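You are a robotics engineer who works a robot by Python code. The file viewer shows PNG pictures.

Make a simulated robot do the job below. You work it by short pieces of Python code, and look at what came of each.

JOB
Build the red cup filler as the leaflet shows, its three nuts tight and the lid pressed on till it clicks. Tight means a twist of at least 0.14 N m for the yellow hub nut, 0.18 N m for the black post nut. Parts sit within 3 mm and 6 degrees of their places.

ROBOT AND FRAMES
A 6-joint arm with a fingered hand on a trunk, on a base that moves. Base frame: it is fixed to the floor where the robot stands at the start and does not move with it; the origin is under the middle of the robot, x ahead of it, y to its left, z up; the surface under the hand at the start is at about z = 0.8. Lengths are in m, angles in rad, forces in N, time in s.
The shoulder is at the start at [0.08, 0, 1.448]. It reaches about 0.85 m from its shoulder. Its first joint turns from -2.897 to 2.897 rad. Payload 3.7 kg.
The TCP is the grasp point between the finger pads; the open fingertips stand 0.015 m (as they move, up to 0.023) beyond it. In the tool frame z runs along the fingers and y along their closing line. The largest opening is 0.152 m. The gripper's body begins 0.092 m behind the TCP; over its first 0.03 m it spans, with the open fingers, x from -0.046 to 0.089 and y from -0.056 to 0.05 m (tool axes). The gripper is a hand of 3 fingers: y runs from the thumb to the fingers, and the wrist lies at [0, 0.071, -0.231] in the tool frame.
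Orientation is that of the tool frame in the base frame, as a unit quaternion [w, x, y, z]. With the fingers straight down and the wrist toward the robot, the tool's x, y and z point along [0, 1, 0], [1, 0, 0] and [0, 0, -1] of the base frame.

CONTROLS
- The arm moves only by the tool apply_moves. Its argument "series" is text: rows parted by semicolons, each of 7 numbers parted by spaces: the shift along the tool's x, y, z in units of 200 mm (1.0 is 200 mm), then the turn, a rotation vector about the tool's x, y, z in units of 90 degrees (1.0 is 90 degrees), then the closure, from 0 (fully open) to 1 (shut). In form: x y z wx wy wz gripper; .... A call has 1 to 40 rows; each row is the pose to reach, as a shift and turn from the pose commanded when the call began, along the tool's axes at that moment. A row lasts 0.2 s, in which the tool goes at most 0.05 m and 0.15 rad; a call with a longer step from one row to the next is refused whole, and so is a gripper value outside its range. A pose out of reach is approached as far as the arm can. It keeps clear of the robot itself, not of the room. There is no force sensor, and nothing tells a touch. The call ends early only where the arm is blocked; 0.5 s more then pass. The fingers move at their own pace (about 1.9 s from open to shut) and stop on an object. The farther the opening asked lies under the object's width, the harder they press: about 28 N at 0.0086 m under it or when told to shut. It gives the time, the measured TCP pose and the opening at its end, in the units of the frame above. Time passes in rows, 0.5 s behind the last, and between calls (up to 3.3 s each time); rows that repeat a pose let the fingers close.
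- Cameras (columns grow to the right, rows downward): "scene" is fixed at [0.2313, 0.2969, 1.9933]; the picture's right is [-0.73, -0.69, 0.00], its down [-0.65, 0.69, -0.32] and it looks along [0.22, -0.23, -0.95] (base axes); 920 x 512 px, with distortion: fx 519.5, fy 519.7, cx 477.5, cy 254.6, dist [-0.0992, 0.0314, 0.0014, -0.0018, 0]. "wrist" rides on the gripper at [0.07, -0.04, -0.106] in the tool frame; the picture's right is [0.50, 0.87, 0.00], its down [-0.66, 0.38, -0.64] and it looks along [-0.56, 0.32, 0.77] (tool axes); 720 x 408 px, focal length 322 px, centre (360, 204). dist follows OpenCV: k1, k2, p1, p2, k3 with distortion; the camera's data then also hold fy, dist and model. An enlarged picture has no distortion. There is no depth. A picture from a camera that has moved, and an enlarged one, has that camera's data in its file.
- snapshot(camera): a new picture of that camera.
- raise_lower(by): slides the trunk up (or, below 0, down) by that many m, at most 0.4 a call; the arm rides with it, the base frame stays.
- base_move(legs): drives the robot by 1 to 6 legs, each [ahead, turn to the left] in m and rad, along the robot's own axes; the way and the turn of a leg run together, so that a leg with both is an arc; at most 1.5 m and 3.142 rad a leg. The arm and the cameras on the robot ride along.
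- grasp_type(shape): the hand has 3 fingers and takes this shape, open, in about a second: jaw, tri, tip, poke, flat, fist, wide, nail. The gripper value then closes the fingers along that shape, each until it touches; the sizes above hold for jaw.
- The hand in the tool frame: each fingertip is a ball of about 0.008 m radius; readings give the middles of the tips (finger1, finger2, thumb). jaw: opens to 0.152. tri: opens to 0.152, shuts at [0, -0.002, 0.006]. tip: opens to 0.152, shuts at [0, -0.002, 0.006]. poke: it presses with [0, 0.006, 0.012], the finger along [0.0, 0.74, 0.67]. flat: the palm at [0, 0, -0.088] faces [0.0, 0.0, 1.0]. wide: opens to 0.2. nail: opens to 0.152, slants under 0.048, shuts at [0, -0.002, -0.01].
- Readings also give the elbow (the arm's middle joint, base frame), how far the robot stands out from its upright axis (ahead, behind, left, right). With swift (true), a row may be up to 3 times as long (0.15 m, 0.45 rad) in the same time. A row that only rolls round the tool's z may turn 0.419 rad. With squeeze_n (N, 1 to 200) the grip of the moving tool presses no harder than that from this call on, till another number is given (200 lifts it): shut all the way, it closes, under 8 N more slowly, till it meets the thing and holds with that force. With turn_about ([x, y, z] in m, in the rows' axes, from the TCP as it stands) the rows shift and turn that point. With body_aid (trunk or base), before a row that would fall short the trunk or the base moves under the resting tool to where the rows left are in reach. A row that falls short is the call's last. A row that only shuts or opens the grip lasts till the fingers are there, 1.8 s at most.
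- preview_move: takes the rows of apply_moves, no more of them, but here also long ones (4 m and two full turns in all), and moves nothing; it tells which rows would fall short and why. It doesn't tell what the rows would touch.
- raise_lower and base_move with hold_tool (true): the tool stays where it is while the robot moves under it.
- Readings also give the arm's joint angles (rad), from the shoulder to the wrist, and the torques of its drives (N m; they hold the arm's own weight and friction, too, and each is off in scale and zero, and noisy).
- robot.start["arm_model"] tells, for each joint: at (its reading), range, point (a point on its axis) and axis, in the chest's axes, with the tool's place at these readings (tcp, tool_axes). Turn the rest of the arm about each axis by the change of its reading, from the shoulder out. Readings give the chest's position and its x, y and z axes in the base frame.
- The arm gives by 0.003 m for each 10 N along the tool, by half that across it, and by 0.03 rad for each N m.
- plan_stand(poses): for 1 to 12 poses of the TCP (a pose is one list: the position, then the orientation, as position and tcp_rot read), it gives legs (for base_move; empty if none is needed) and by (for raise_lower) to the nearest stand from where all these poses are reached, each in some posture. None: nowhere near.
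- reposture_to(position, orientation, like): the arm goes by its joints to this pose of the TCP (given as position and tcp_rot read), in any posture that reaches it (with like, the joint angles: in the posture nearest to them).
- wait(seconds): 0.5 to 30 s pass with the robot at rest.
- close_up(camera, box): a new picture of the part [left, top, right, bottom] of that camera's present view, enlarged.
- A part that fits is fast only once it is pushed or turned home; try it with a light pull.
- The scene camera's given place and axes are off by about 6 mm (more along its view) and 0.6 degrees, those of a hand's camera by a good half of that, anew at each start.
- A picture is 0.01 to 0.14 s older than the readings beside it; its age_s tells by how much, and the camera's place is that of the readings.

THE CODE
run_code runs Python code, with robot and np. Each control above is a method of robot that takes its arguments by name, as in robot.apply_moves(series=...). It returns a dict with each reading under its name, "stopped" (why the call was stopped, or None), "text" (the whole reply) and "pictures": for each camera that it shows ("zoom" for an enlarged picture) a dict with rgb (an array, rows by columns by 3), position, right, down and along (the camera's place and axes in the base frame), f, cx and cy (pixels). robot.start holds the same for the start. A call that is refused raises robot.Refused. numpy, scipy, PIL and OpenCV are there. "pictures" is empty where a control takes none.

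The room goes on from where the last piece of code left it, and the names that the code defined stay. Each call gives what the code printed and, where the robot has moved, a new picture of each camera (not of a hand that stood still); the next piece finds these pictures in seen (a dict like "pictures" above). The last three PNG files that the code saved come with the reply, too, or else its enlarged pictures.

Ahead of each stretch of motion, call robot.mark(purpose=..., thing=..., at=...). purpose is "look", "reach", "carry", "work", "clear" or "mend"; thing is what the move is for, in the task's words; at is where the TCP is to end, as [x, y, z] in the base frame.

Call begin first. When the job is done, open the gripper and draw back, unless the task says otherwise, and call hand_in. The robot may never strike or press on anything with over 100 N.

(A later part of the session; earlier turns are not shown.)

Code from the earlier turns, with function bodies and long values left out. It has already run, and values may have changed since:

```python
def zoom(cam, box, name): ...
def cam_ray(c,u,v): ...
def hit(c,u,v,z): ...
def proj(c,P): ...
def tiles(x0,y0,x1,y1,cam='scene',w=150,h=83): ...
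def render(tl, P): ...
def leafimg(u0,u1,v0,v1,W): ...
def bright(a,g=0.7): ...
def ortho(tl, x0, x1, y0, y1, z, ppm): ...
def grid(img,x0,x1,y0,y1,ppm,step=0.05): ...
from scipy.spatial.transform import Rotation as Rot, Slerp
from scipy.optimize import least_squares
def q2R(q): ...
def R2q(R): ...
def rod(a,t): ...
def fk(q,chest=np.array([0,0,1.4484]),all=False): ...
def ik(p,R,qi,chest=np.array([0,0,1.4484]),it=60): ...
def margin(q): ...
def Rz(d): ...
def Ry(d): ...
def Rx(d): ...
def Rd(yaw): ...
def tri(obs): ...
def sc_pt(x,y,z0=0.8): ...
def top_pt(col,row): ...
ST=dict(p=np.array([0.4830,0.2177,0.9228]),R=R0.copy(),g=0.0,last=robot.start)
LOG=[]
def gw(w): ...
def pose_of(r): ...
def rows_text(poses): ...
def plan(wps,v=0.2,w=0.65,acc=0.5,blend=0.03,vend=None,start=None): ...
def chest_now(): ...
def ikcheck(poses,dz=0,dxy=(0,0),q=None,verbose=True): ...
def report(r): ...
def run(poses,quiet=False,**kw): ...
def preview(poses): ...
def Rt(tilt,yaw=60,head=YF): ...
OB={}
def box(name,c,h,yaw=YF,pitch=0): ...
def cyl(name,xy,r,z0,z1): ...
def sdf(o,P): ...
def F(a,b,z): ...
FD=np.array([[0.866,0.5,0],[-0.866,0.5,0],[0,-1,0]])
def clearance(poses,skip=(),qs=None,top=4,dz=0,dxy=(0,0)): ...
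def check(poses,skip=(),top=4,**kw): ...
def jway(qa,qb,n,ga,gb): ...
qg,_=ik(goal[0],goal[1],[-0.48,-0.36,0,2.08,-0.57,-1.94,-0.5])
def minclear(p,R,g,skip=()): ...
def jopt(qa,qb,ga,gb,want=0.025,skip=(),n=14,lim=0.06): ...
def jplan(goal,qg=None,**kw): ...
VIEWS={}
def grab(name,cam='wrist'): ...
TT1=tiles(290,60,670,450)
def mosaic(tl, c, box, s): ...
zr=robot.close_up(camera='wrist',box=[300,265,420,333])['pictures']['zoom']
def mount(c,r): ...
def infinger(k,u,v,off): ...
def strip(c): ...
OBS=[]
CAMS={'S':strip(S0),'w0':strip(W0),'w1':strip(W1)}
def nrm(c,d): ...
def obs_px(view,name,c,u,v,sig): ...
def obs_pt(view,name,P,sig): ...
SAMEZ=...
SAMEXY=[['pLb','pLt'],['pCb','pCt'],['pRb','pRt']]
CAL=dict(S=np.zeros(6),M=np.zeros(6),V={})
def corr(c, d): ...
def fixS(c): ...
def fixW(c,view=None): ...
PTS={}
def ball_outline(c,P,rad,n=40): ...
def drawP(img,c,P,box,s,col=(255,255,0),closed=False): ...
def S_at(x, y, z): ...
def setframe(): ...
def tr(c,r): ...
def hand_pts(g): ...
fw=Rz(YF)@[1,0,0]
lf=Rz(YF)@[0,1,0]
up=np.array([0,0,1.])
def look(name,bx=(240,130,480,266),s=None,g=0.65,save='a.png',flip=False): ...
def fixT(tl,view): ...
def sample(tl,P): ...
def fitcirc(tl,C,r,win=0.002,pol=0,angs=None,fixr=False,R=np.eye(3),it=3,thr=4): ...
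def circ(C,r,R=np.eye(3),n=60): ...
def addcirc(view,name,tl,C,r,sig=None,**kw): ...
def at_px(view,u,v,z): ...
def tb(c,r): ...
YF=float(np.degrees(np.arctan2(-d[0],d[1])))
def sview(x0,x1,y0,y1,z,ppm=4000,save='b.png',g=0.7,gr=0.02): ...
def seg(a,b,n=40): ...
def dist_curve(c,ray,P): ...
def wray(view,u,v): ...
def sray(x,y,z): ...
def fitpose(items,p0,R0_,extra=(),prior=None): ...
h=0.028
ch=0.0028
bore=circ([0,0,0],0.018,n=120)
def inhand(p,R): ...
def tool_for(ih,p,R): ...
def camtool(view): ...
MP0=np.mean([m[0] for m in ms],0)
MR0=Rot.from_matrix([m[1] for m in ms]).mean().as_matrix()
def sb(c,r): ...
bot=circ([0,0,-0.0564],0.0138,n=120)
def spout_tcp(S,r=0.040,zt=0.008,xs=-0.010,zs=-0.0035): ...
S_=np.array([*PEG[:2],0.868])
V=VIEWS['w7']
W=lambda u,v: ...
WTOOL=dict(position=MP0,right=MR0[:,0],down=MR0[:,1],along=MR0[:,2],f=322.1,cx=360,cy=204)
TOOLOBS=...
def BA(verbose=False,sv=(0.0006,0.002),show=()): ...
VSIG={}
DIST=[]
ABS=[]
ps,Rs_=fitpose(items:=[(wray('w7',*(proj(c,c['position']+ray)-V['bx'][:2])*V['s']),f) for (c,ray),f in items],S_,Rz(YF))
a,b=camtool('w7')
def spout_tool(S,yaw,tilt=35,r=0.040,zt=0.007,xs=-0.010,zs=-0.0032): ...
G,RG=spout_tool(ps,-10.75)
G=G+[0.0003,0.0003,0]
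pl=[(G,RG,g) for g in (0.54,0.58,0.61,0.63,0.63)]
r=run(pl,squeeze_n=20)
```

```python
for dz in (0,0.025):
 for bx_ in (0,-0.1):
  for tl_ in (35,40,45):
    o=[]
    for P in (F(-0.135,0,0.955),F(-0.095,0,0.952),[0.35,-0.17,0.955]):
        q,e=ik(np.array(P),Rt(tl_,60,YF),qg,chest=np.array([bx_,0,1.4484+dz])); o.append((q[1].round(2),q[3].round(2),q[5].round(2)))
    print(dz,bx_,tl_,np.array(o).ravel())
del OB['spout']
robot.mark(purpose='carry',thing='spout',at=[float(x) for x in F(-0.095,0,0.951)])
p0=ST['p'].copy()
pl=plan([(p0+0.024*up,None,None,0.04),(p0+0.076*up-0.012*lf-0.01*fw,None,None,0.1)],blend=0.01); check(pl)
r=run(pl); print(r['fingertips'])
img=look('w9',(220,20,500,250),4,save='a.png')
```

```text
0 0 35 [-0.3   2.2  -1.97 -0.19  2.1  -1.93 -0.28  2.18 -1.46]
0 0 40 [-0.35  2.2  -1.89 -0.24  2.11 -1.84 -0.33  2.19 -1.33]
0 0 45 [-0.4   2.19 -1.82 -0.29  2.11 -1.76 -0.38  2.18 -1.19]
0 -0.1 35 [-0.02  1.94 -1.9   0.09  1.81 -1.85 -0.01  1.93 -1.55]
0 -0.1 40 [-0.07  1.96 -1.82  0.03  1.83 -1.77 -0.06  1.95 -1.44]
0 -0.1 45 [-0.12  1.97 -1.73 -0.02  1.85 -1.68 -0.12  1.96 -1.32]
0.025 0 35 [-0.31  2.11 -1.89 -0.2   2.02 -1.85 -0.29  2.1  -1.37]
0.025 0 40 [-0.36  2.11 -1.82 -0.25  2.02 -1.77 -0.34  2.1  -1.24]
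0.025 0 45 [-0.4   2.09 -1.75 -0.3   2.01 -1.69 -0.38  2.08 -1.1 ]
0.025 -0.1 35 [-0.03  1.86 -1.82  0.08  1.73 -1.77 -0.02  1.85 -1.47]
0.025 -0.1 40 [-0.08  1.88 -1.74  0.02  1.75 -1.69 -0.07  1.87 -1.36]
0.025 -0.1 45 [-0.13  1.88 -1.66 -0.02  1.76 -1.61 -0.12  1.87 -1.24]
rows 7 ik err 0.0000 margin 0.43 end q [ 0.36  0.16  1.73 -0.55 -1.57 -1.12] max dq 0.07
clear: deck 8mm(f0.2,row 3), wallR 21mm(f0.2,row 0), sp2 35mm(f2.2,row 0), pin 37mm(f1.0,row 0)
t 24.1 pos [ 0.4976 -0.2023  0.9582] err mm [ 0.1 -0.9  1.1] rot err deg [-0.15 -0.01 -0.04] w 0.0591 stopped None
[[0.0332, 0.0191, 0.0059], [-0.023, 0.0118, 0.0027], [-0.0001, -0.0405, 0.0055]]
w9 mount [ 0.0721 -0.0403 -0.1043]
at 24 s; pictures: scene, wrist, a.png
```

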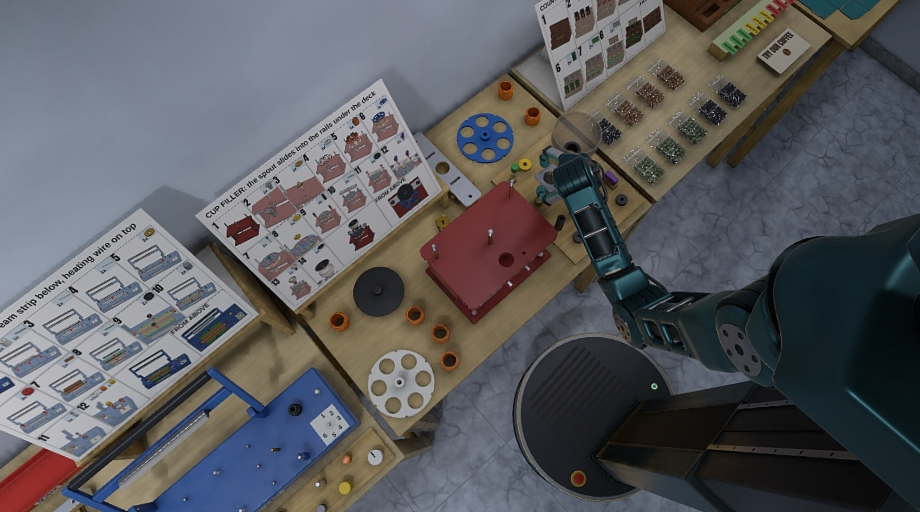

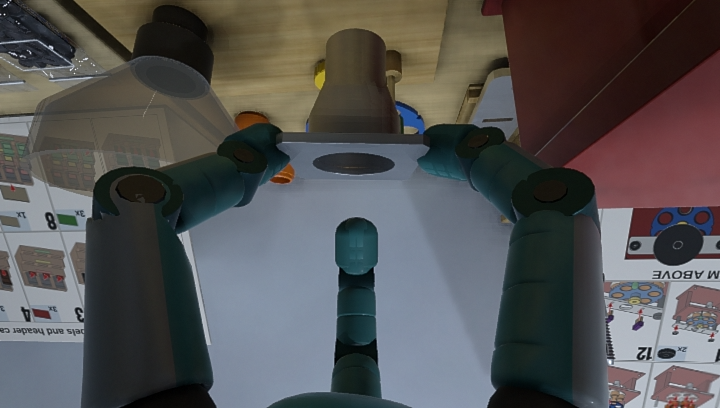

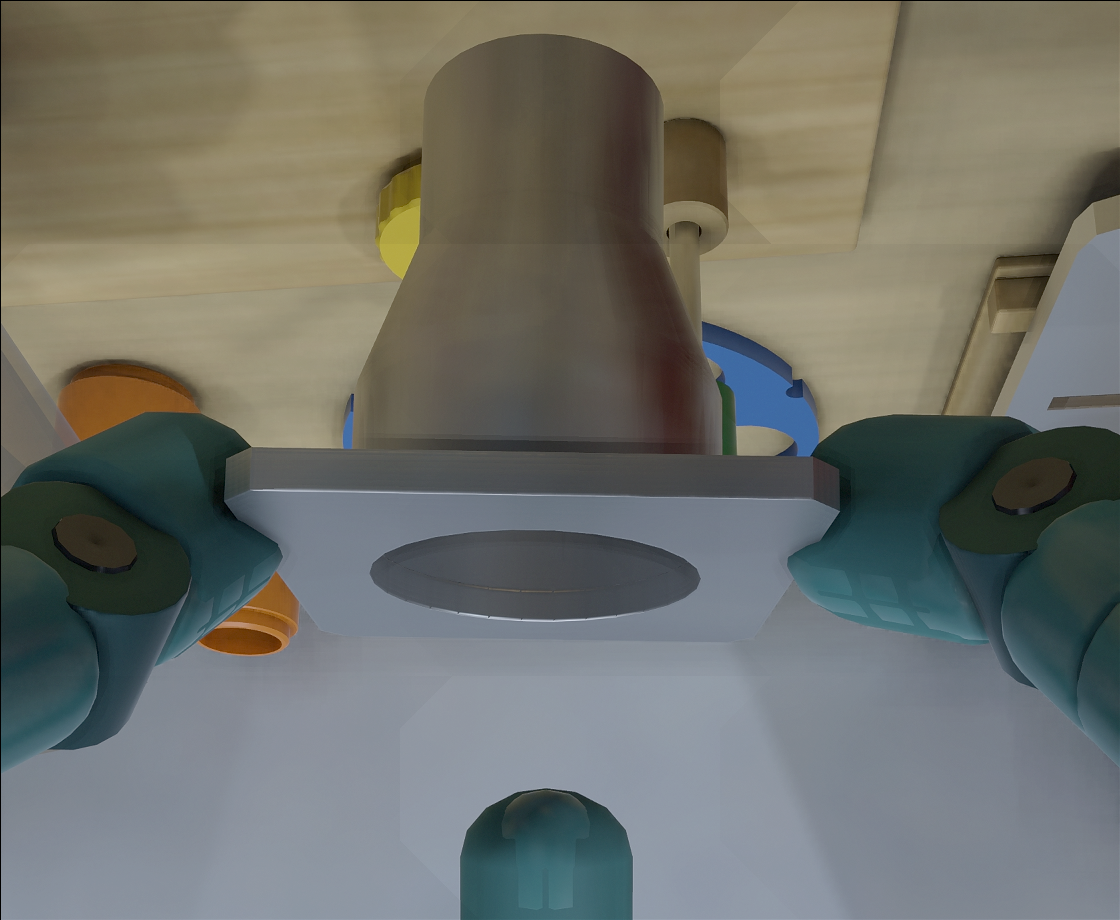

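```python
W=lambda u,v: wray('w9',u,v)
items=[(W(248,489),[-h,-h+ch,0]),(W(225,500),[-h+ch,-h,0]),(W(812,499),[-h,h-ch,0]),(W(840,511),[-h+ch,h,0]),(W(250,448),[-h,-h+ch,-0.004]),(W(812,456),[-h,h-ch,-0.004]),
 (W(370,572),bore),(W(700,578),bore),(W(535,530),bore),(W(535,620),bore),(W(600,639),seg([h,h,0],[h,-h,0])),(W(400,637),seg([h,h,0],[h,-h,0])),(W(540,34),bot),(W(450,62),bot),(W(635,62),bot)]
a,b=camtool('w9')
ps,Rs_=fitpose(items,a-0.014*up,Rz(-10)); print(ps,'ypr',Rot.from_matrix(Rs_).as_euler('ZYX',degrees=True))
IH=(b.T@(ps-a),b.T@Rs_)
for t in ST['last']['fingertips']: print('tip in spout frame',(Rs_.T@(a+b@np.array(t)-ps)*1000).round(1))
FC=PTS['pCb'][:2].copy(); d=PTS['pLb']-PTS['pRb']; YF=float(np.degrees(np.arctan2(-d[0],d[1]))); fw=Rz(YF)@[1,0,0]; lf=Rz(YF)@[0,1,0]; setframe()
LIP=(PTS['lipL']+PTS['lipR'])/2; print(YF,LIP,(LIP-F(0,0,0))@fw,(LIP-F(0,0,0))@lf)
tp,tR=tool_for(IH,LIP-0.036*fw+0.008*up,Rz(YF)); print(tp,tR[:,2])
pl=plan([(tp-0.19*lf-0.012*fw+0.003*up,tR,None,0.12),(tp-0.012*fw,None,None,0.12),(tp,None,None,0.04)],blend=0.04,acc=0.3); check(pl)
```

```text
res [-0.   0.4 -0.2  0.   0.5  0.1 -1.  -0.4  0.1 -0.3  0.3  0.2  0.7  0.4 -0.1 -0.2  0.5 -0.3 -0.2 -0.1  0.1] 
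sd mm [0.2 0.1 0.1] deg [0.2 0.1 0.3] extra []
[ 0.4952 -0.2025  0.9427] ypr [-11.0409   6.0485   0.8142]
tip in spout frame [-10.4  34.1  -3.7]
tip in spout frame [21.5  0.3 29. ]
tip in spout frame [-11.3 -34.2  -2.7]
-4.447685677071914 [0.3919 0.0129 0.932 ] -0.09409914026624097 0.0003374883137852827
[0.3563 0.0169 0.954 ] [ 0.6536 -0.0651 -0.754 ]
rows 19 ik err 0.0000 margin 0.11 end q [-0.53 -0.34  2.17 -0.71 -1.89 -0.44] max dq 0.17
clear: deck 15mm(f1.0,row 18), rails 24mm(f1.0,row 18), wallR 47mm(f0.1,row 1), hopper 60mm(f2.0,row 0)
at 24 s; pictures: none, as the robot has not moved
```

```python
r=run(pl); print(r['fingertips'])
img=look('w10',(240,100,480,236),6,save='a.png')
tlS,img=sview(0.32,0.42,-0.045,0.075,0.935,8000,gr=0.01)
```

```text
t 26.4 pos [ 0.3392 -0.1603  0.9566] err mm [ -17.1 -177.2    2.6] rot err deg [-0.2   0.3   0.11] w 0.059 stopped None
[[0.0332, 0.0191, 0.0059], [-0.023, 0.0118, 0.0027], [-0.0001, -0.0405, 0.0055]]
w10 mount [ 0.0712 -0.0386 -0.1051]
at 26 s; pictures: scene, wrist, a.png, b.png
```

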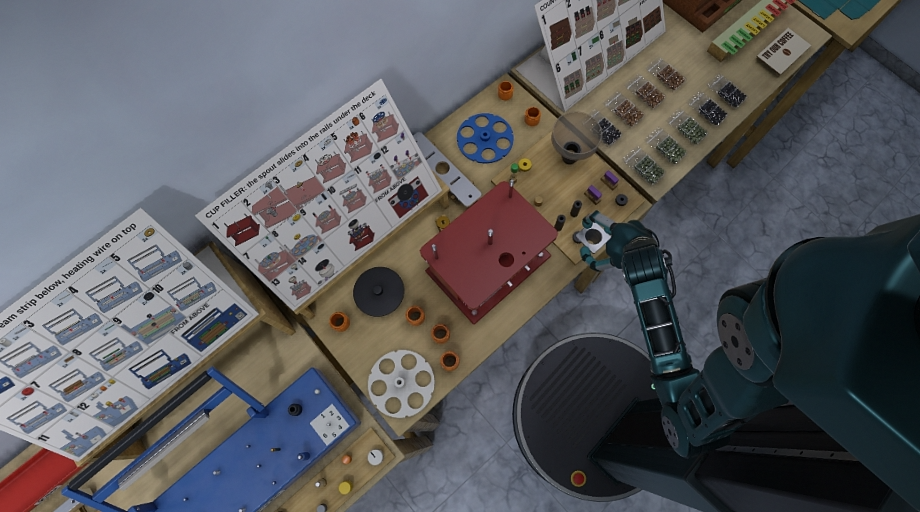

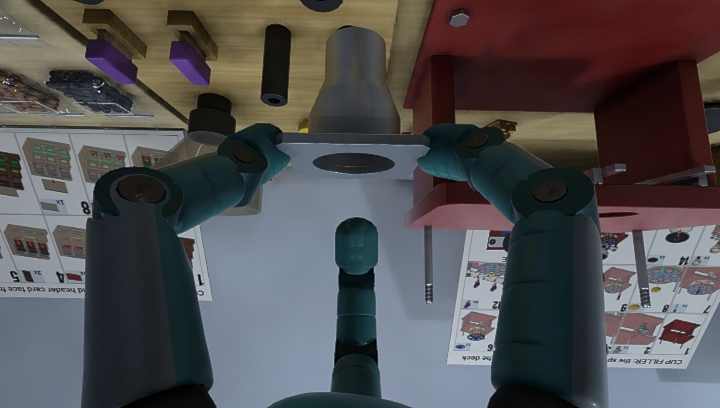

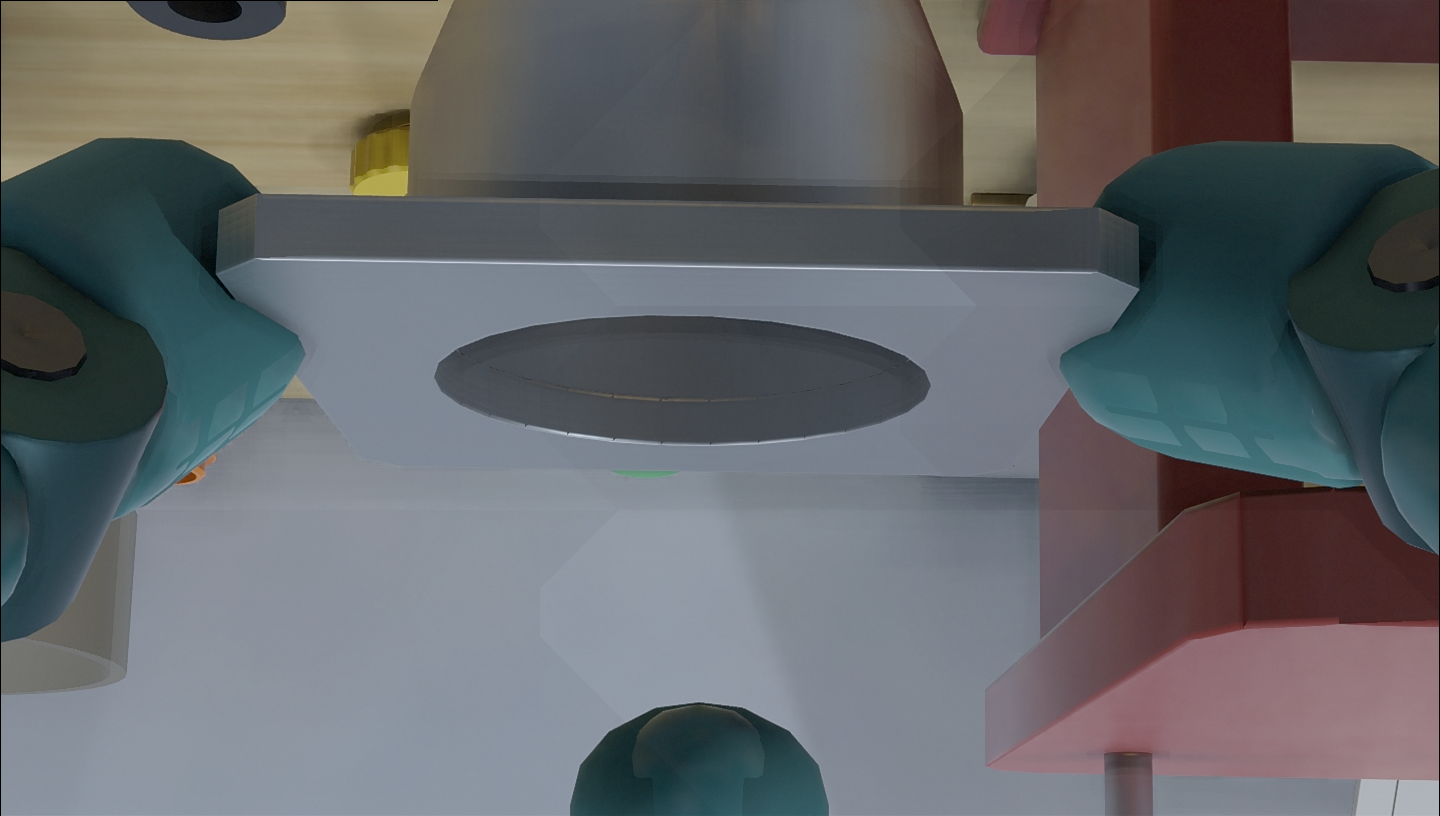

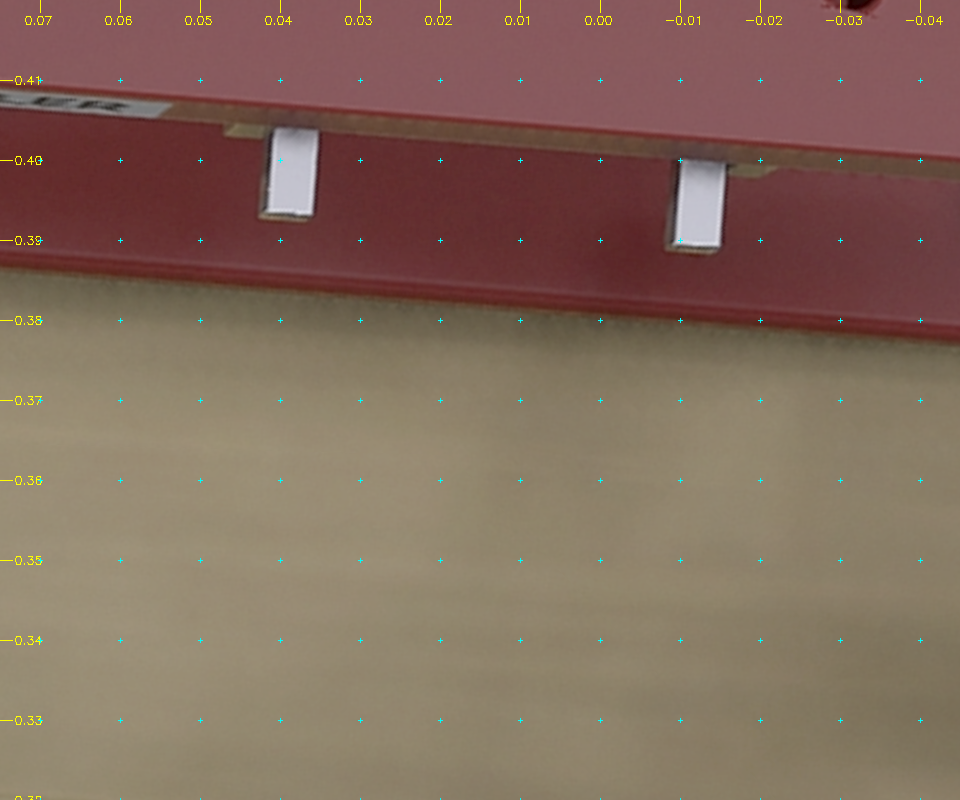

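```python
print(r['text']); 
for i,x in enumerate(pl[6:12]): print(i+7,x[0])
```

```text
clock: 26.4
position: [0.3392, -0.1603, 0.9566]
tcp_rot: [0.342, 0.273, 0.897, 0.067]
width: 0.059
shape: jaw
fingertips: [[0.0332, 0.0191, 0.0059], [-0.023, 0.0118, 0.0027], [-0.0001, -0.0405, 0.0055]]
joint angles: [0.541, -0.393, 0.0, 2.225, -0.424, -1.297, -1.293]
joint torques: [-1.33, 2.12, 1.02, 3.08, -0.42, 0.66, 0.23]
elbow: [-0.0028, 0.0504, 1.1184]
out of reach, approached as far as the arm can: row 9 (row 9: the arm would meet the robot's body; short by 0.01 m and 0.0 rad)
joints allow a turn about the tool's z of: [1.222, 0.0]
trunk travel left (down, up): [-0.809, 0.031]
robot x, y, heading: [-0.0012, 0.001, 0.001]
stands out: [0.377, 0.268, 0.304, 0.304]
chest position: [0.0001, -0.0004, 1.4484]
chest axes: [[1.0, 0.0, -0.0001], [0.0, 1.0, 0.0001], [0.0001, -0.0001, 1.0]]
7 [ 0.3574 -0.1754  0.957 ]
8 [ 0.3423 -0.1657  0.9569]
9 [ 0.3341 -0.1506  0.9567]
10 [ 0.3329 -0.1301  0.9564]
11 [ 0.3346 -0.1073  0.956 ]
12 [ 0.3364 -0.0845  0.9556]
at 26 s; pictures: none, as the robot has not moved
```

```python
def sync(r,keepR=True):
    ST['last']=r; p,R=pose_of(r); ST['p']=p
    if not keepR: ST['R']=R
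class Halt(Exception): pass
def run(poses,quiet=False,pre=True,**kw):
    for i in range(0,len(poses),40):
        ch=poses[i:i+40]; txt=rows_text(ch)
        if pre:
            t=robot.preview_move(series=txt)['text']
            if 'every row is in reach' not in t: print(t); raise Halt('not moved')
        r=robot.apply_moves(series=txt,**kw)
        ST['p'],ST['R'],ST['g']=np.array(ch[-1][0]),ch[-1][1],ch[-1][2]; ST['last']=r
        LOG.append((ST['p'].copy(),ST['R'].copy(),{k:v for k,v in r.items() if k!='pictures'}))
        if not quiet: report(r)
        if r['stopped'] or 'out of reach' in r['text']:
            print(r['text']); sync(r,False); raise Halt('stopped')
    return r
sync(r)
r=robot.base_move(legs=[[-0.12,0]],hold_tool=True); print(r['text']); ST['last']=r; report(r)
```

```text
clock: 30.0
position: [0.3411, -0.1591, 0.9575]
tcp_rot: [0.342, 0.273, 0.896, 0.069]
width: 0.059
shape: jaw
fingertips: [[0.0332, 0.0191, 0.0059], [-0.023, 0.0118, 0.0027], [-0.0001, -0.0405, 0.0055]]
joint angles: [0.314, -0.061, 0.0, 1.948, -0.524, -1.445, -1.121]
joint torques: [-1.26, 7.06, 1.35, 3.43, -0.57, 0.61, 0.27]
elbow: [-0.0257, -0.0048, 1.1063]
trunk travel left (down, up): [-0.809, 0.031]
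robot x, y, heading: [-0.1177, -0.0003, -0.001]
stands out: [0.497, 0.268, 0.304, 0.304]
chest position: [-0.1196, 0.0002, 1.4487]
chest axes: [[1.0, 0.0, 0.0], [0.0, 1.0, 0.0001], [0.0, -0.0001, 1.0]]
t 30.0 pos [ 0.3411 -0.1591  0.9575] err mm [1.9 1.2 0.9] rot err deg [0.02 0.2  0.15] w 0.059 stopped None
at 30 s; pictures: scene, wrist
```

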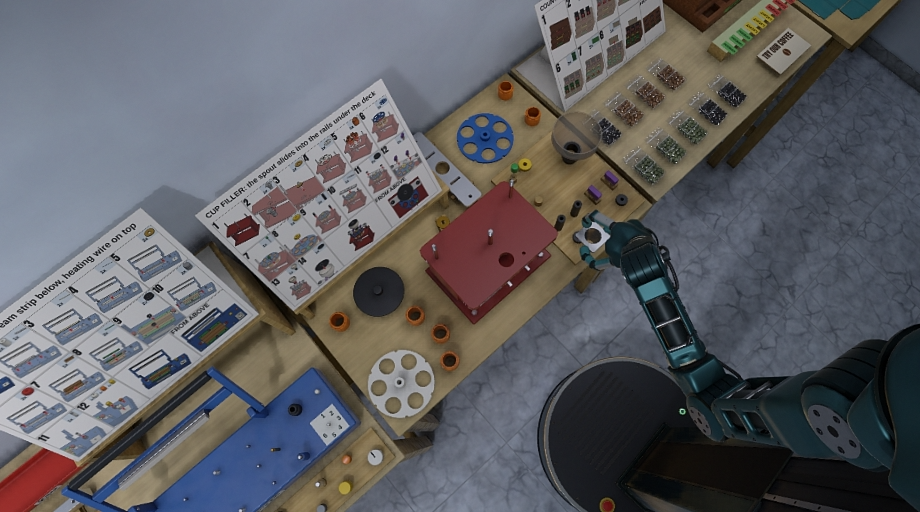

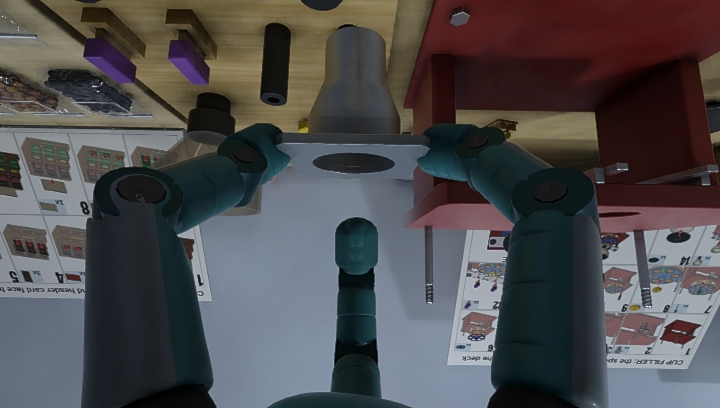

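```python
ST['p']=(ST['p']+np.array(r['position']))/2
pl=plan([(tp-0.012*fw-0.005*lf,tR,None,0.12),(tp,None,None,0.03)],blend=0.02,acc=0.3); check(pl)
r=run(pl); print(r['fingertips'])
img=look('w10',(240,100,480,236),6,save='a.png')
tlS,img=sview(0.32,0.42,-0.045,0.075,0.935,8000,gr=0.01)
```

```text
rows 12 ik err 0.0000 margin 0.23 end q [-0.32 -0.01  1.88 -0.7  -1.78 -0.62] max dq 0.08
clear: deck 15mm(f1.0,row 11), rails 24mm(f1.0,row 11), wallR 83mm(f1.0,row 3), postC 88mm(f1.0,row 11)
t 32.9 pos [0.3553 0.0172 0.9552] err mm [-1.   0.3  1.2] rot err deg [-0.09  0.27  0.14] w 0.059 stopped None
[[0.0332, 0.0191, 0.0059], [-0.023, 0.0118, 0.0027], [-0.0001, -0.0405, 0.0055]]
w10 mount [ 0.0717 -0.0398 -0.1032]
at 33 s; pictures: scene, wrist, a.png, b.png
```

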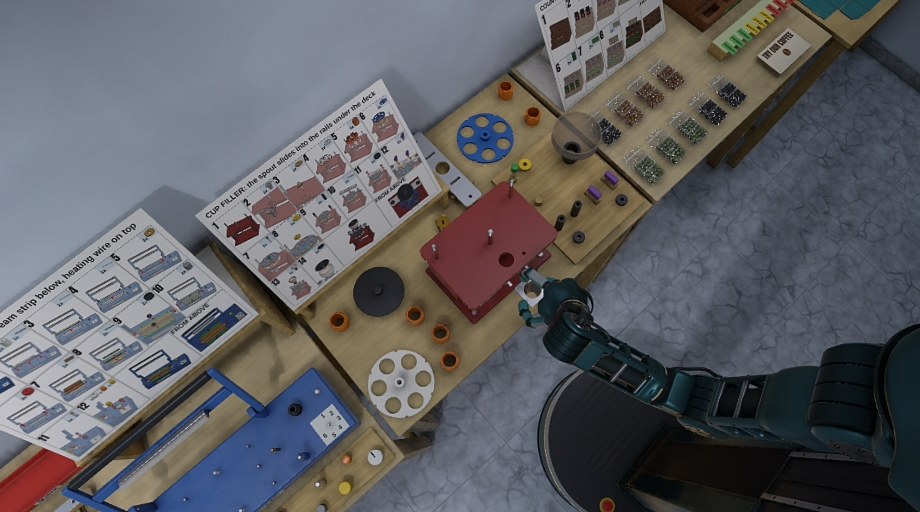

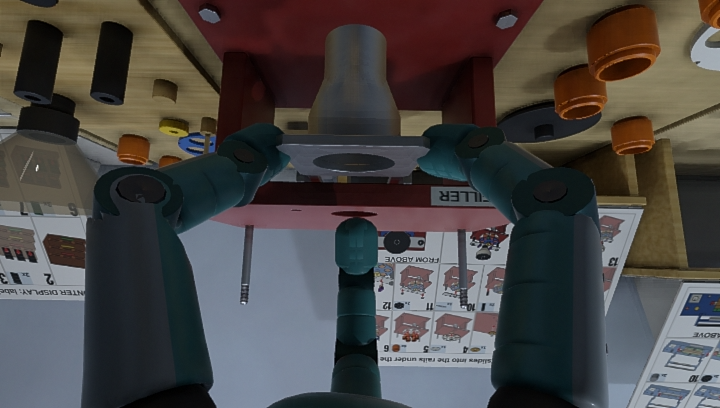

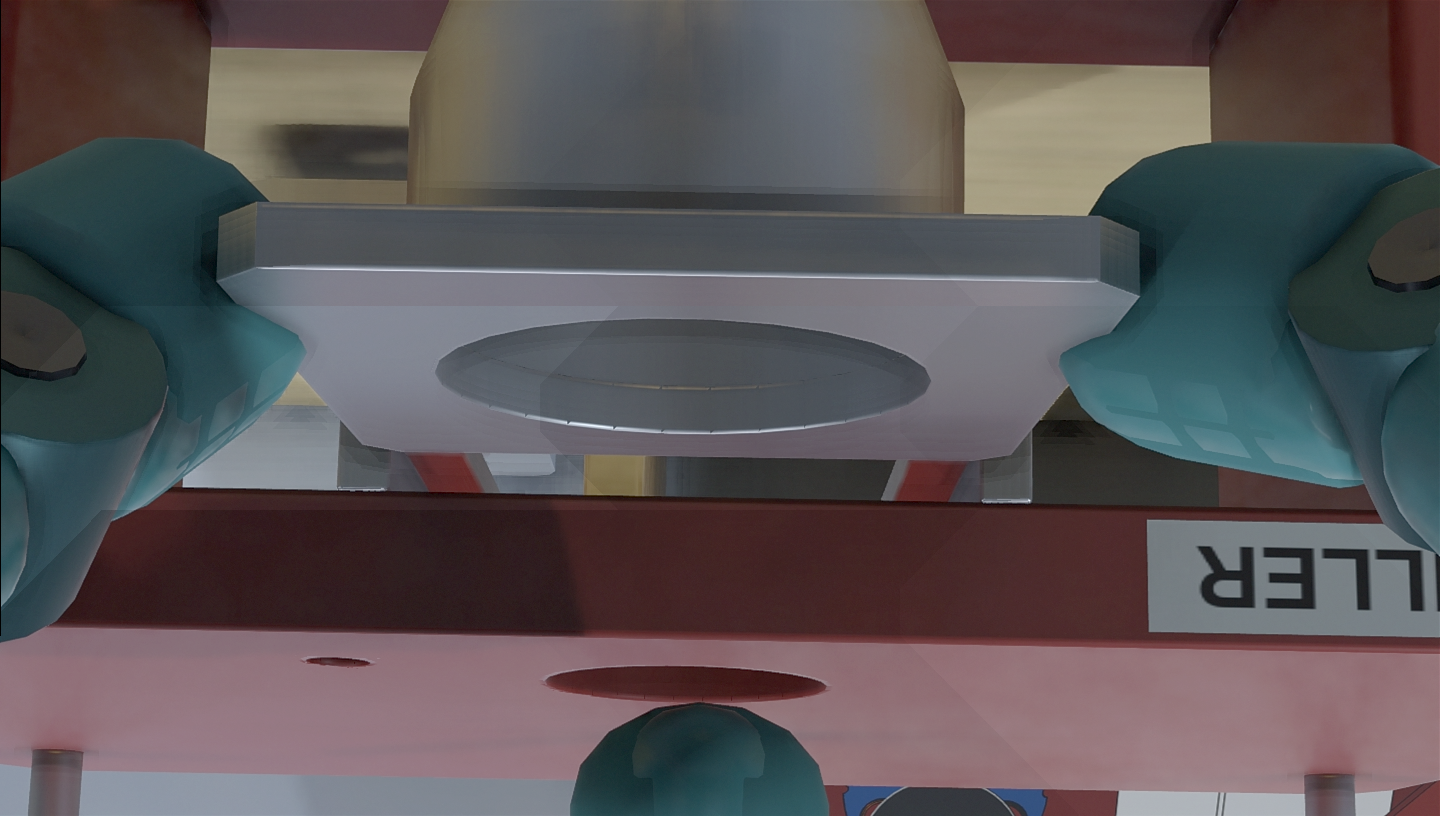

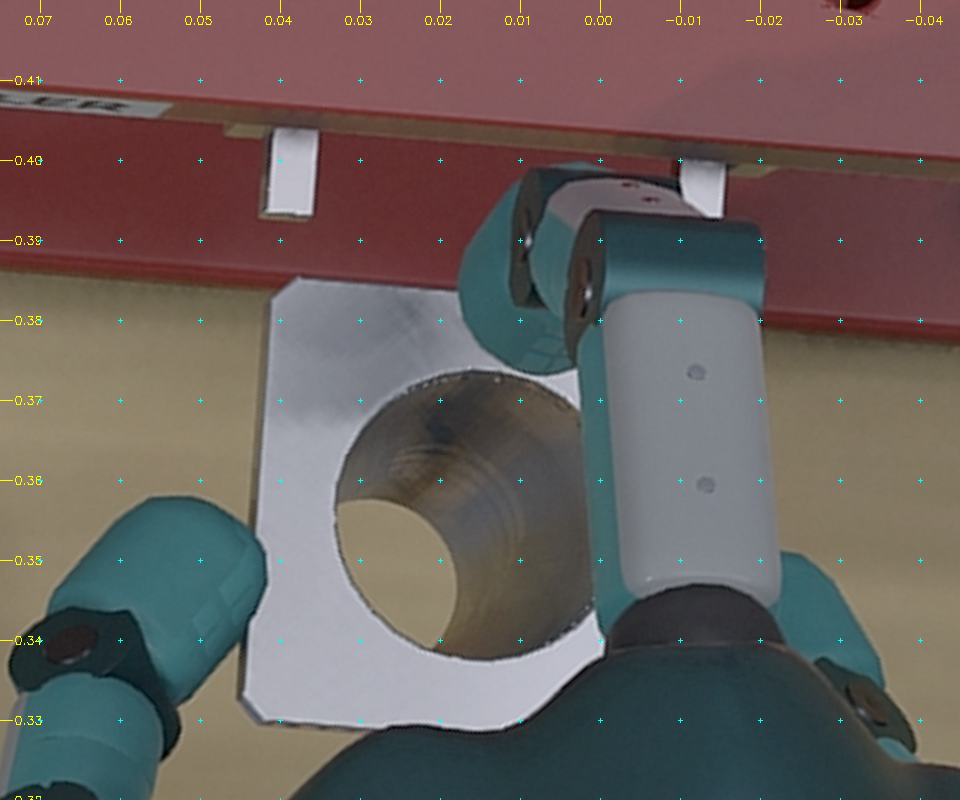

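```python
def ob(view,name,u,v,sig=0.0007):
    V=VIEWS[view]; OBS[:]=[o for o in OBS if not(o[0]==view and o[1]==name)]; obs_px(view,name,V['c'],V['bx'][0]+u/V['s'],V['bx'][1]+v/V['s'],sig)
for n,(u,v) in dict(wiL=(187,432),wiR=(1255,429),woL=(100,433),woR=(1344,428)).items(): obs_px('w1',n,zr,720-u/2,408-v/2,0.0007)
for n,(u,v) in dict(wiR=(385,491),wiL=(983,502),woR=(338,490),woL=(1031,503),pinhole=(339,662),hole=(686,683)).items(): ob('w10',n,u,v)
ob('w10','pRb',57,752,0.0015); ob('w10','pLb',1330,777,0.0015)
V=VIEWS['w10']
for n,(u,v) in dict(boltR=(209,15.5),boltL=(507,20.5),cup0=(622,62),cup1=(579,111.5),cup3=(632,149.5)).items(): obs_px('w10',n,V['c'],u,v,0.004)
obs_pt('S','woL',[0.68-984/3600,0.16-516/3600,0.8],0.001)
SAMEZ.append(['wiL','wiR','woL','woR']); VSIG['w10']=(0.002,0.003)
BA(show=('pCb','lipL','lipR','wiL','wiR','woL','hole'))
W=lambda u,v: wray('w10',u,v)
items=[(W(256,267),[-h,-h+ch,0]),(W(217,283),[-h+ch,-h,0]),(W(1099,280),[-h,h-ch,0]),(W(1140,295),[-h+ch,h,0]),(W(257,203),[-h,-h+ch,-0.004]),(W(1100,217),[-h,h-ch,-0.004]),
 (W(436,372),bore),(W(930,379),bore),(W(680,319),bore),(W(690,433),bore),(W(360,443),[h-ch,-h,0]),(W(1013,455),[h-ch,h,0]),(W(700,456),seg([h,h,0],[h,-h,0]))]
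a,b=camtool('w10')
ps,Rs_=fitpose(items,a-0.014*up,Rz(YF)); print(ps,'ypr',Rot.from_matrix(Rs_).as_euler('ZYX',degrees=True),'V',CAL['V']['w10'])
IH=(b.T@(ps-a),b.T@Rs_)
FC=PTS['pCb'][:2].copy(); d=PTS['pLb']-PTS['pRb']; YF=float(np.degrees(np.arctan2(-d[0],d[1]))); fw=Rz(YF)@[1,0,0]; lf=Rz(YF)@[0,1,0]; setframe(); print(YF)
def inF(P): d=np.array(P)-F(0,0,PTS['pCb'][2]); return (np.array([d@fw,d@lf,d[2]])*1000).round(2)
for n in ('lipL','lipR','wiL','wiR','woL','hole','pinhole'): print(n,inF(PTS[n]))
for P in ([0,0,0],[h,h,0],[h,-h,0],[-h,h,0],[-h,-h,0]): print(inF(ps+Rs_@P))
print('tool err',(a-ST['p'])*1000,np.degrees(Rot.from_matrix(b@ST['R'].T).as_rotvec()))
```

```text
cost 847.2 n 154 S [ 0.0014 -0.0046  0.0183  0.0074 -0.0116 -0.0001] 
M [ 0.0009 -0.0007 -0.0074 -0.      0.0019  0.0018] sd [0.0005 0.0021 0.0019 0.0023 0.0026 0.0019]
hole [0.4371 0.0092 0.9526] [1.4 0.6 2.3]
lipL [0.3949 0.0382 0.9332] [1.4 0.7 2.3]
lipR [ 0.3908 -0.0127  0.9332] [1.5 0.6 2.3]
pCb [0.4865 0.0054 0.9527] [1.3 0.7 2.3]
wiL [0.4033 0.0408 0.9389] [2.  0.7 2.3]
wiR [ 0.3987 -0.0168  0.9389] [2.1 0.7 2.3]
woL [0.4039 0.0455 0.9389] [1.8 0.7 2.3]
res [-0.9  0.3  0.1 -0.7  1.   0.5 -0.3  0.1 -0.4 -0.1  0.6 -0.2  0.4  0.4  0.   0.2  1.6  0.6 -1.5 -0.3 -0.1] 
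sd mm [0.3 0.1 0.1] deg [0.2 0.2 0.2] extra []
[0.3557 0.0159 0.9409] ypr [-4.4328  3.2538 -0.2   ] V [-0.0015  0.001  -0.0006  0.0035  0.0063 -0.0014]
-4.319008168501967
lipL [-93.83  25.87 -19.57]
lipR [-94.05 -25.28 -19.58]
wiL [-85.61  29.04 -13.78]
wiR [-85.84 -28.73 -13.8 ]
woL [-85.33  33.77 -13.81]
hole [-49.55   0.13  -0.11]
pinhole [-63.72 -36.91  -0.05]
[-131.22    0.66  -11.83]
[-103.22   28.6   -13.51]
[-103.32  -27.4   -13.32]
[-159.13   28.72  -10.34]
[-159.23  -27.28  -10.14]
tool err [-0.7761  0.2573  0.0878] [-0.0059  0.3724  0.2688]
at 33 s; pictures: none, as the robot has not moved
```

```python
def resid(view):
    c=fixS(CAMS[view]) if view=='S' else fixW(CAMS[view],view); out=[]
    for v,n,x,y,s in OBS:
        if v==view:
            d=PTS[n]-c['position']; e=(np.array(nrm(c,d))-[x,y])*(d@c['along'])*1000; out.append('%s(%.1f,%.1f)'%(n,*e))
    print(view,' '.join(out))
resid('w10');resid('w1')
```

```text
w10 wiR(0.2,-0.0) wiL(-0.1,0.0) woR(0.1,-0.0) woL(-0.1,0.0) pinhole(-0.0,-0.0) hole(-0.0,0.2) pRb(-0.0,0.0) pLb(-0.8,-0.4) boltR(0.6,0.1) boltL(-1.7,1.8) cup0(70.3,-27.9) cup1(29.6,-30.1) cup3(-2.9,1.3)
w1 boltR(-0.8,-0.5) boltL(0.5,-0.5) nut1(0.1,0.0) sp2(-0.4,0.3) brh(0.8,0.3) cup0(-0.6,1.1) cup1(-1.7,1.2) cup3(1.9,0.0) lipL(0.1,-0.0) lipR(0.0,0.0) pinhole(0.1,-0.1) pLb(0.6,-0.4) pRb(-0.0,-0.3) brh2(0.8,-0.5) brc(1.4,-1.2) wiL(0.2,-0.1) wiR(-0.2,0.0) woL(0.2,-0.0) woR(-0.1,0.0)
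at 33 s; pictures: none, as the robot has not moved
```

```python
OBS[:]=[o for o in OBS if not(o[0]=='w10' and o[1] in('cup0','cup1'))]
for n,(u,v) in dict(cup1=(622,62),cup2=(579,111.5)).items(): obs_px('w10',n,V['c'],u,v,0.004)
BA(show=('pCb',)); resid('w10')
FC=PTS['pCb'][:2].copy(); d=PTS['pLb']-PTS['pRb']; YF=float(np.degrees(np.arctan2(-d[0],d[1]))); fw=Rz(YF)@[1,0,0]; lf=Rz(YF)@[0,1,0]; setframe(); print(YF)
def refit(items,view,p0,R0_):
    V=VIEWS[view]; return fitpose([(wray(view,*uv),f) for uv,f in items],p0,R0_)
it10=[((proj(c,c['position']+ray)-V['bx'][:2])*V['s'],f) for (c,ray),f in items]
ps,Rs_=refit(it10,'w10',ps,Rs_); print(Rot.from_matrix(Rs_).as_euler('ZYX',degrees=True))
for n in ('lipL','lipR','wiL','wiR'): print(n,inF(PTS[n]))
lead=ps+Rs_@[h,0,0]; print('lead',inF(lead))
ZD=PTS['pCb'][2]; ymid=(inF(PTS['wiL'])[1]+inF(PTS['wiR'])[1])/2000; zb=inF(PTS['wiL'])[2]/1000
def relmove(ps,Rs,pt,Rt_):
    # tool pose that takes the held part from (ps,Rs) to (pt,Rt_), relative to the commanded pose
    D=Rt_@Rs.T; return np.array(pt)+D@(ST['p']-ps), D@ST['R']
Rgoal=Rz(YF)@Ry(0.8); lg=F(-0.089,ymid,ZD+zb-0.0007)
tp,tR=relmove(ps,Rs_,lg-Rgoal@[h,0,0],Rgoal); print(tp-ST['p'])
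robot.mark(purpose='carry',thing='spout',at=[float(x) for x in tp+0.02*fw])
pl=plan([(tp,tR,None,0.02)],v=0.02,w=0.1); check(pl)
r=run(pl)
img=look('w11',(240,130,480,230),6,save='a.png')
tlS,img=sview(0.33,0.42,-0.03,0.075,0.935,8000,gr=0.01)
```

```text
cost 65.3 n 154 S [ 0.0032 -0.0069  0.0171  0.0044 -0.0128  0.001 ] 
M [ 0.0011 -0.0022 -0.0075  0.0016  0.0009  0.0023] sd [0.0005 0.0021 0.0019 0.0022 0.0026 0.0018]
pCb [0.4858 0.0053 0.9511] [1.3 0.7 2.3]
w10 wiR(0.1,-0.0) wiL(-0.0,-0.0) woR(-0.0,0.0) woL(-0.0,-0.0) pinhole(-0.1,-0.0) hole(-0.0,0.1) pRb(0.1,0.1) pLb(0.0,-0.6) boltR(0.2,-0.4) boltL(-0.5,0.2) cup3(0.8,-0.8) cup1(0.5,3.9) cup2(0.4,-1.3)
-4.448253857744283
res [-0.9  0.3  0.1 -0.7  1.   0.5 -0.3  0.1 -0.4 -0.1  0.6 -0.2  0.4  0.4  0.   0.2  1.6  0.6 -1.5 -0.3 -0.1] 
sd mm [0.3 0.1 0.1] deg [0.2 0.2 0.2] extra []
[-4.7886  3.1969 -0.1331]
lipL [-94.09  25.92 -19.51]
lipR [-94.21 -25.25 -19.52]
wiL [-84.37  29.21 -13.88]
wiR [-85.03 -28.67 -13.88]
lead [-102.02    0.77  -13.58]
[ 0.0123 -0.0017 -0.0022]
rows 4 ik err 0.0000 margin 0.24 end q [-0.31 -0.01  1.85 -0.7  -1.71 -0.59] max dq 0.02
clear: deck 9mm(f1.0,row 3), rails 20mm(f2.0,row 3), postC 77mm(f1.0,row 3), wallL 107mm(f1.0,row 3)
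t 34.2 pos [0.3691 0.016  0.952 ] err mm [0.5 0.7 0.2] rot err deg [0.04 0.16 0.27] w 0.059 stopped None
w11 mount [ 0.0706 -0.0406 -0.1049]
at 34 s; pictures: scene, wrist, a.png, b.png
```

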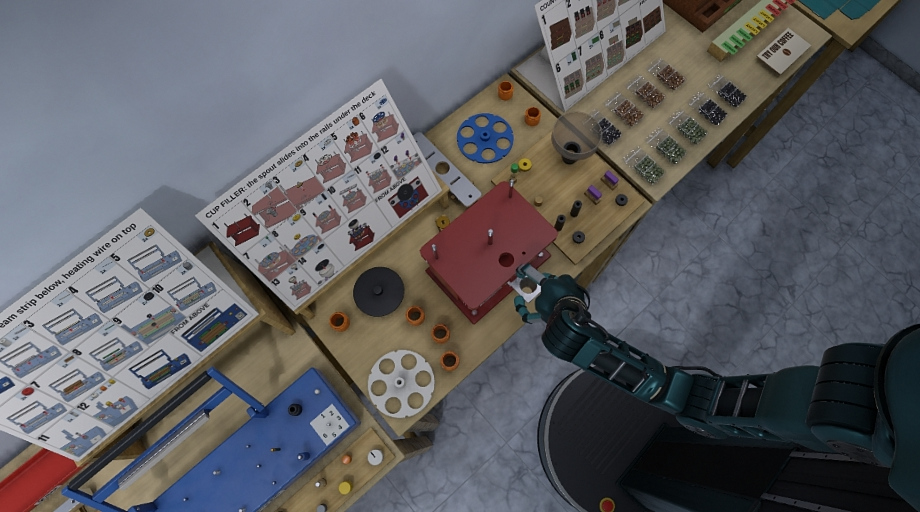

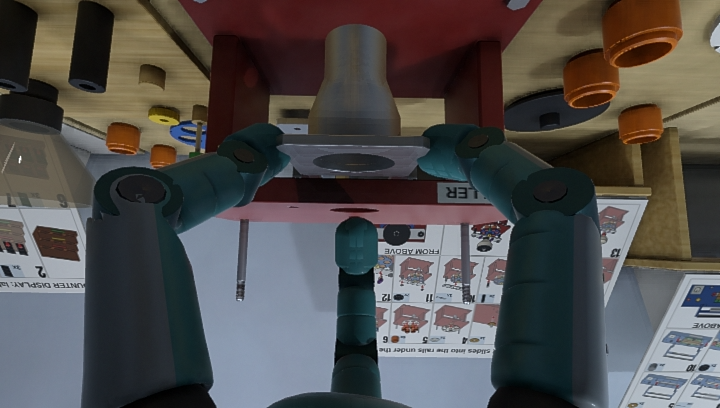

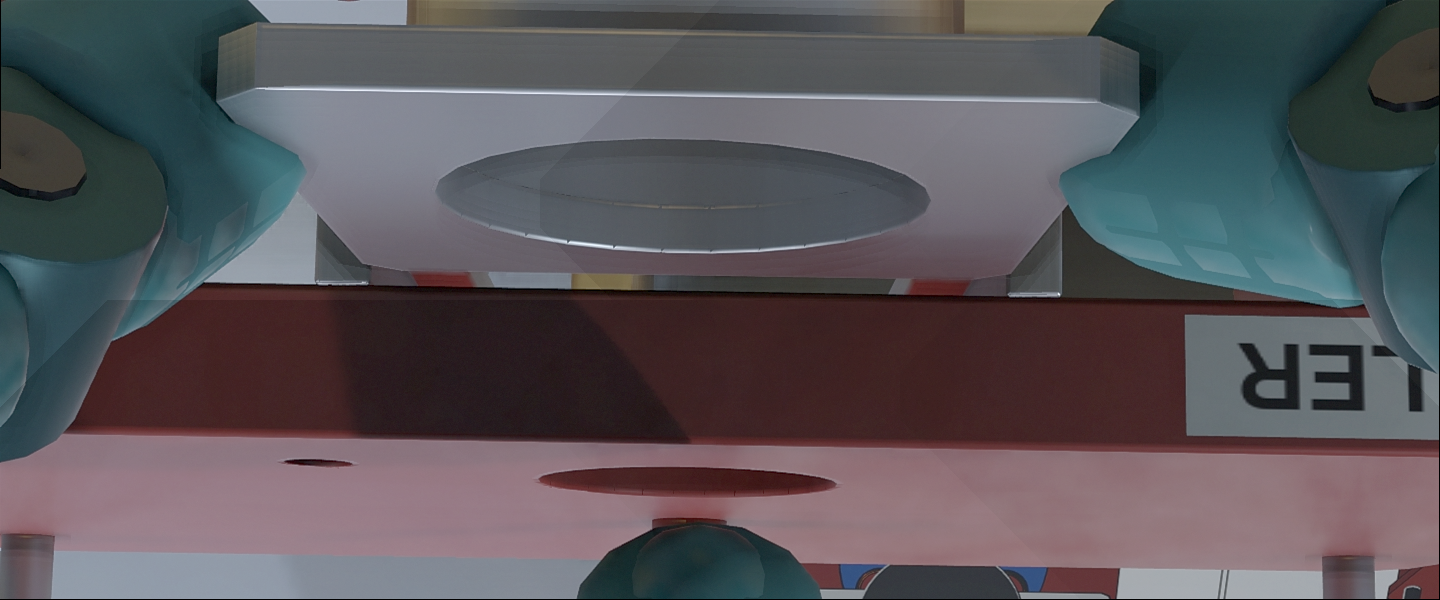

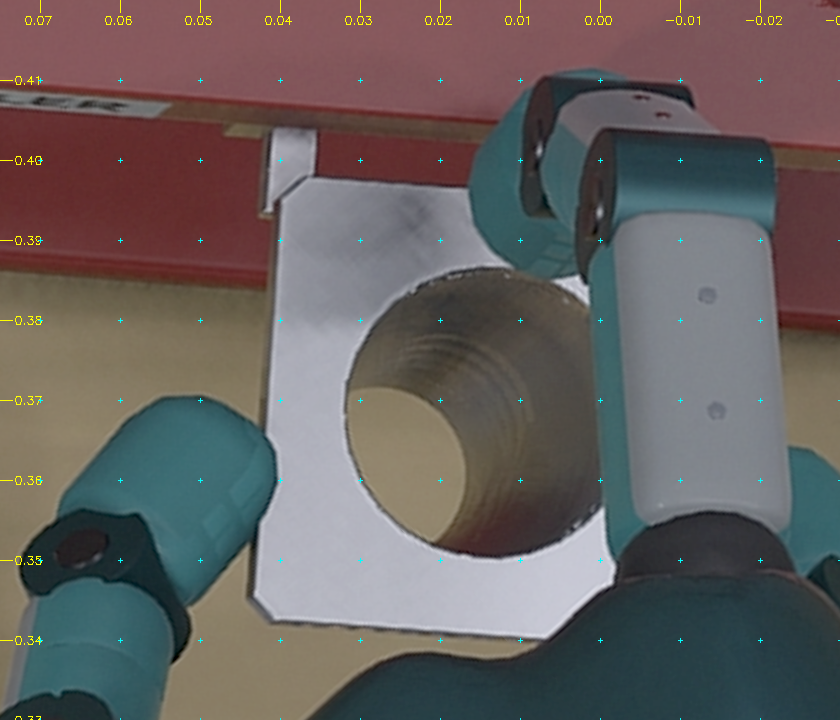

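```python
robot.mark(purpose='work',thing='spout',at=[float(x) for x in ST['p']+0.024*fw])
p0=ST['p'].copy()
pl=plan([(p0+0.008*fw-0.0005*up,None,None,0.015),(p0+0.0235*fw-0.0005*up,None,None,0.025)],blend=0.001); check(pl)
r=run(pl); print(r['fingertips'])
img=look('w12',(240,110,480,230),6,save='a.png')
tlS,img=sview(0.35,0.46,-0.03,0.075,0.935,8000,gr=0.01)
```

```text
rows 6 ik err 0.0000 margin 0.30 end q [-0.28  0.06  1.77 -0.69 -1.69 -0.6 ] max dq 0.02
clear: rails -4mm(f2.0,row 5), deck 5mm(f2.0,row 5), postC 53mm(f1.0,row 5), wallL 92mm(f0.0,row 5)
t 35.9 pos [0.3922 0.0146 0.9506] err mm [ 0.2  1.2 -0.7] rot err deg [-0.04  0.33  0.27] w 0.059 stopped None
[[0.0332, 0.0191, 0.0059], [-0.023, 0.0118, 0.0027], [-0.0001, -0.0405, 0.0055]]
w12 mount [ 0.0712 -0.0405 -0.1066]
at 36 s; pictures: scene, wrist, a.png, b.png
```

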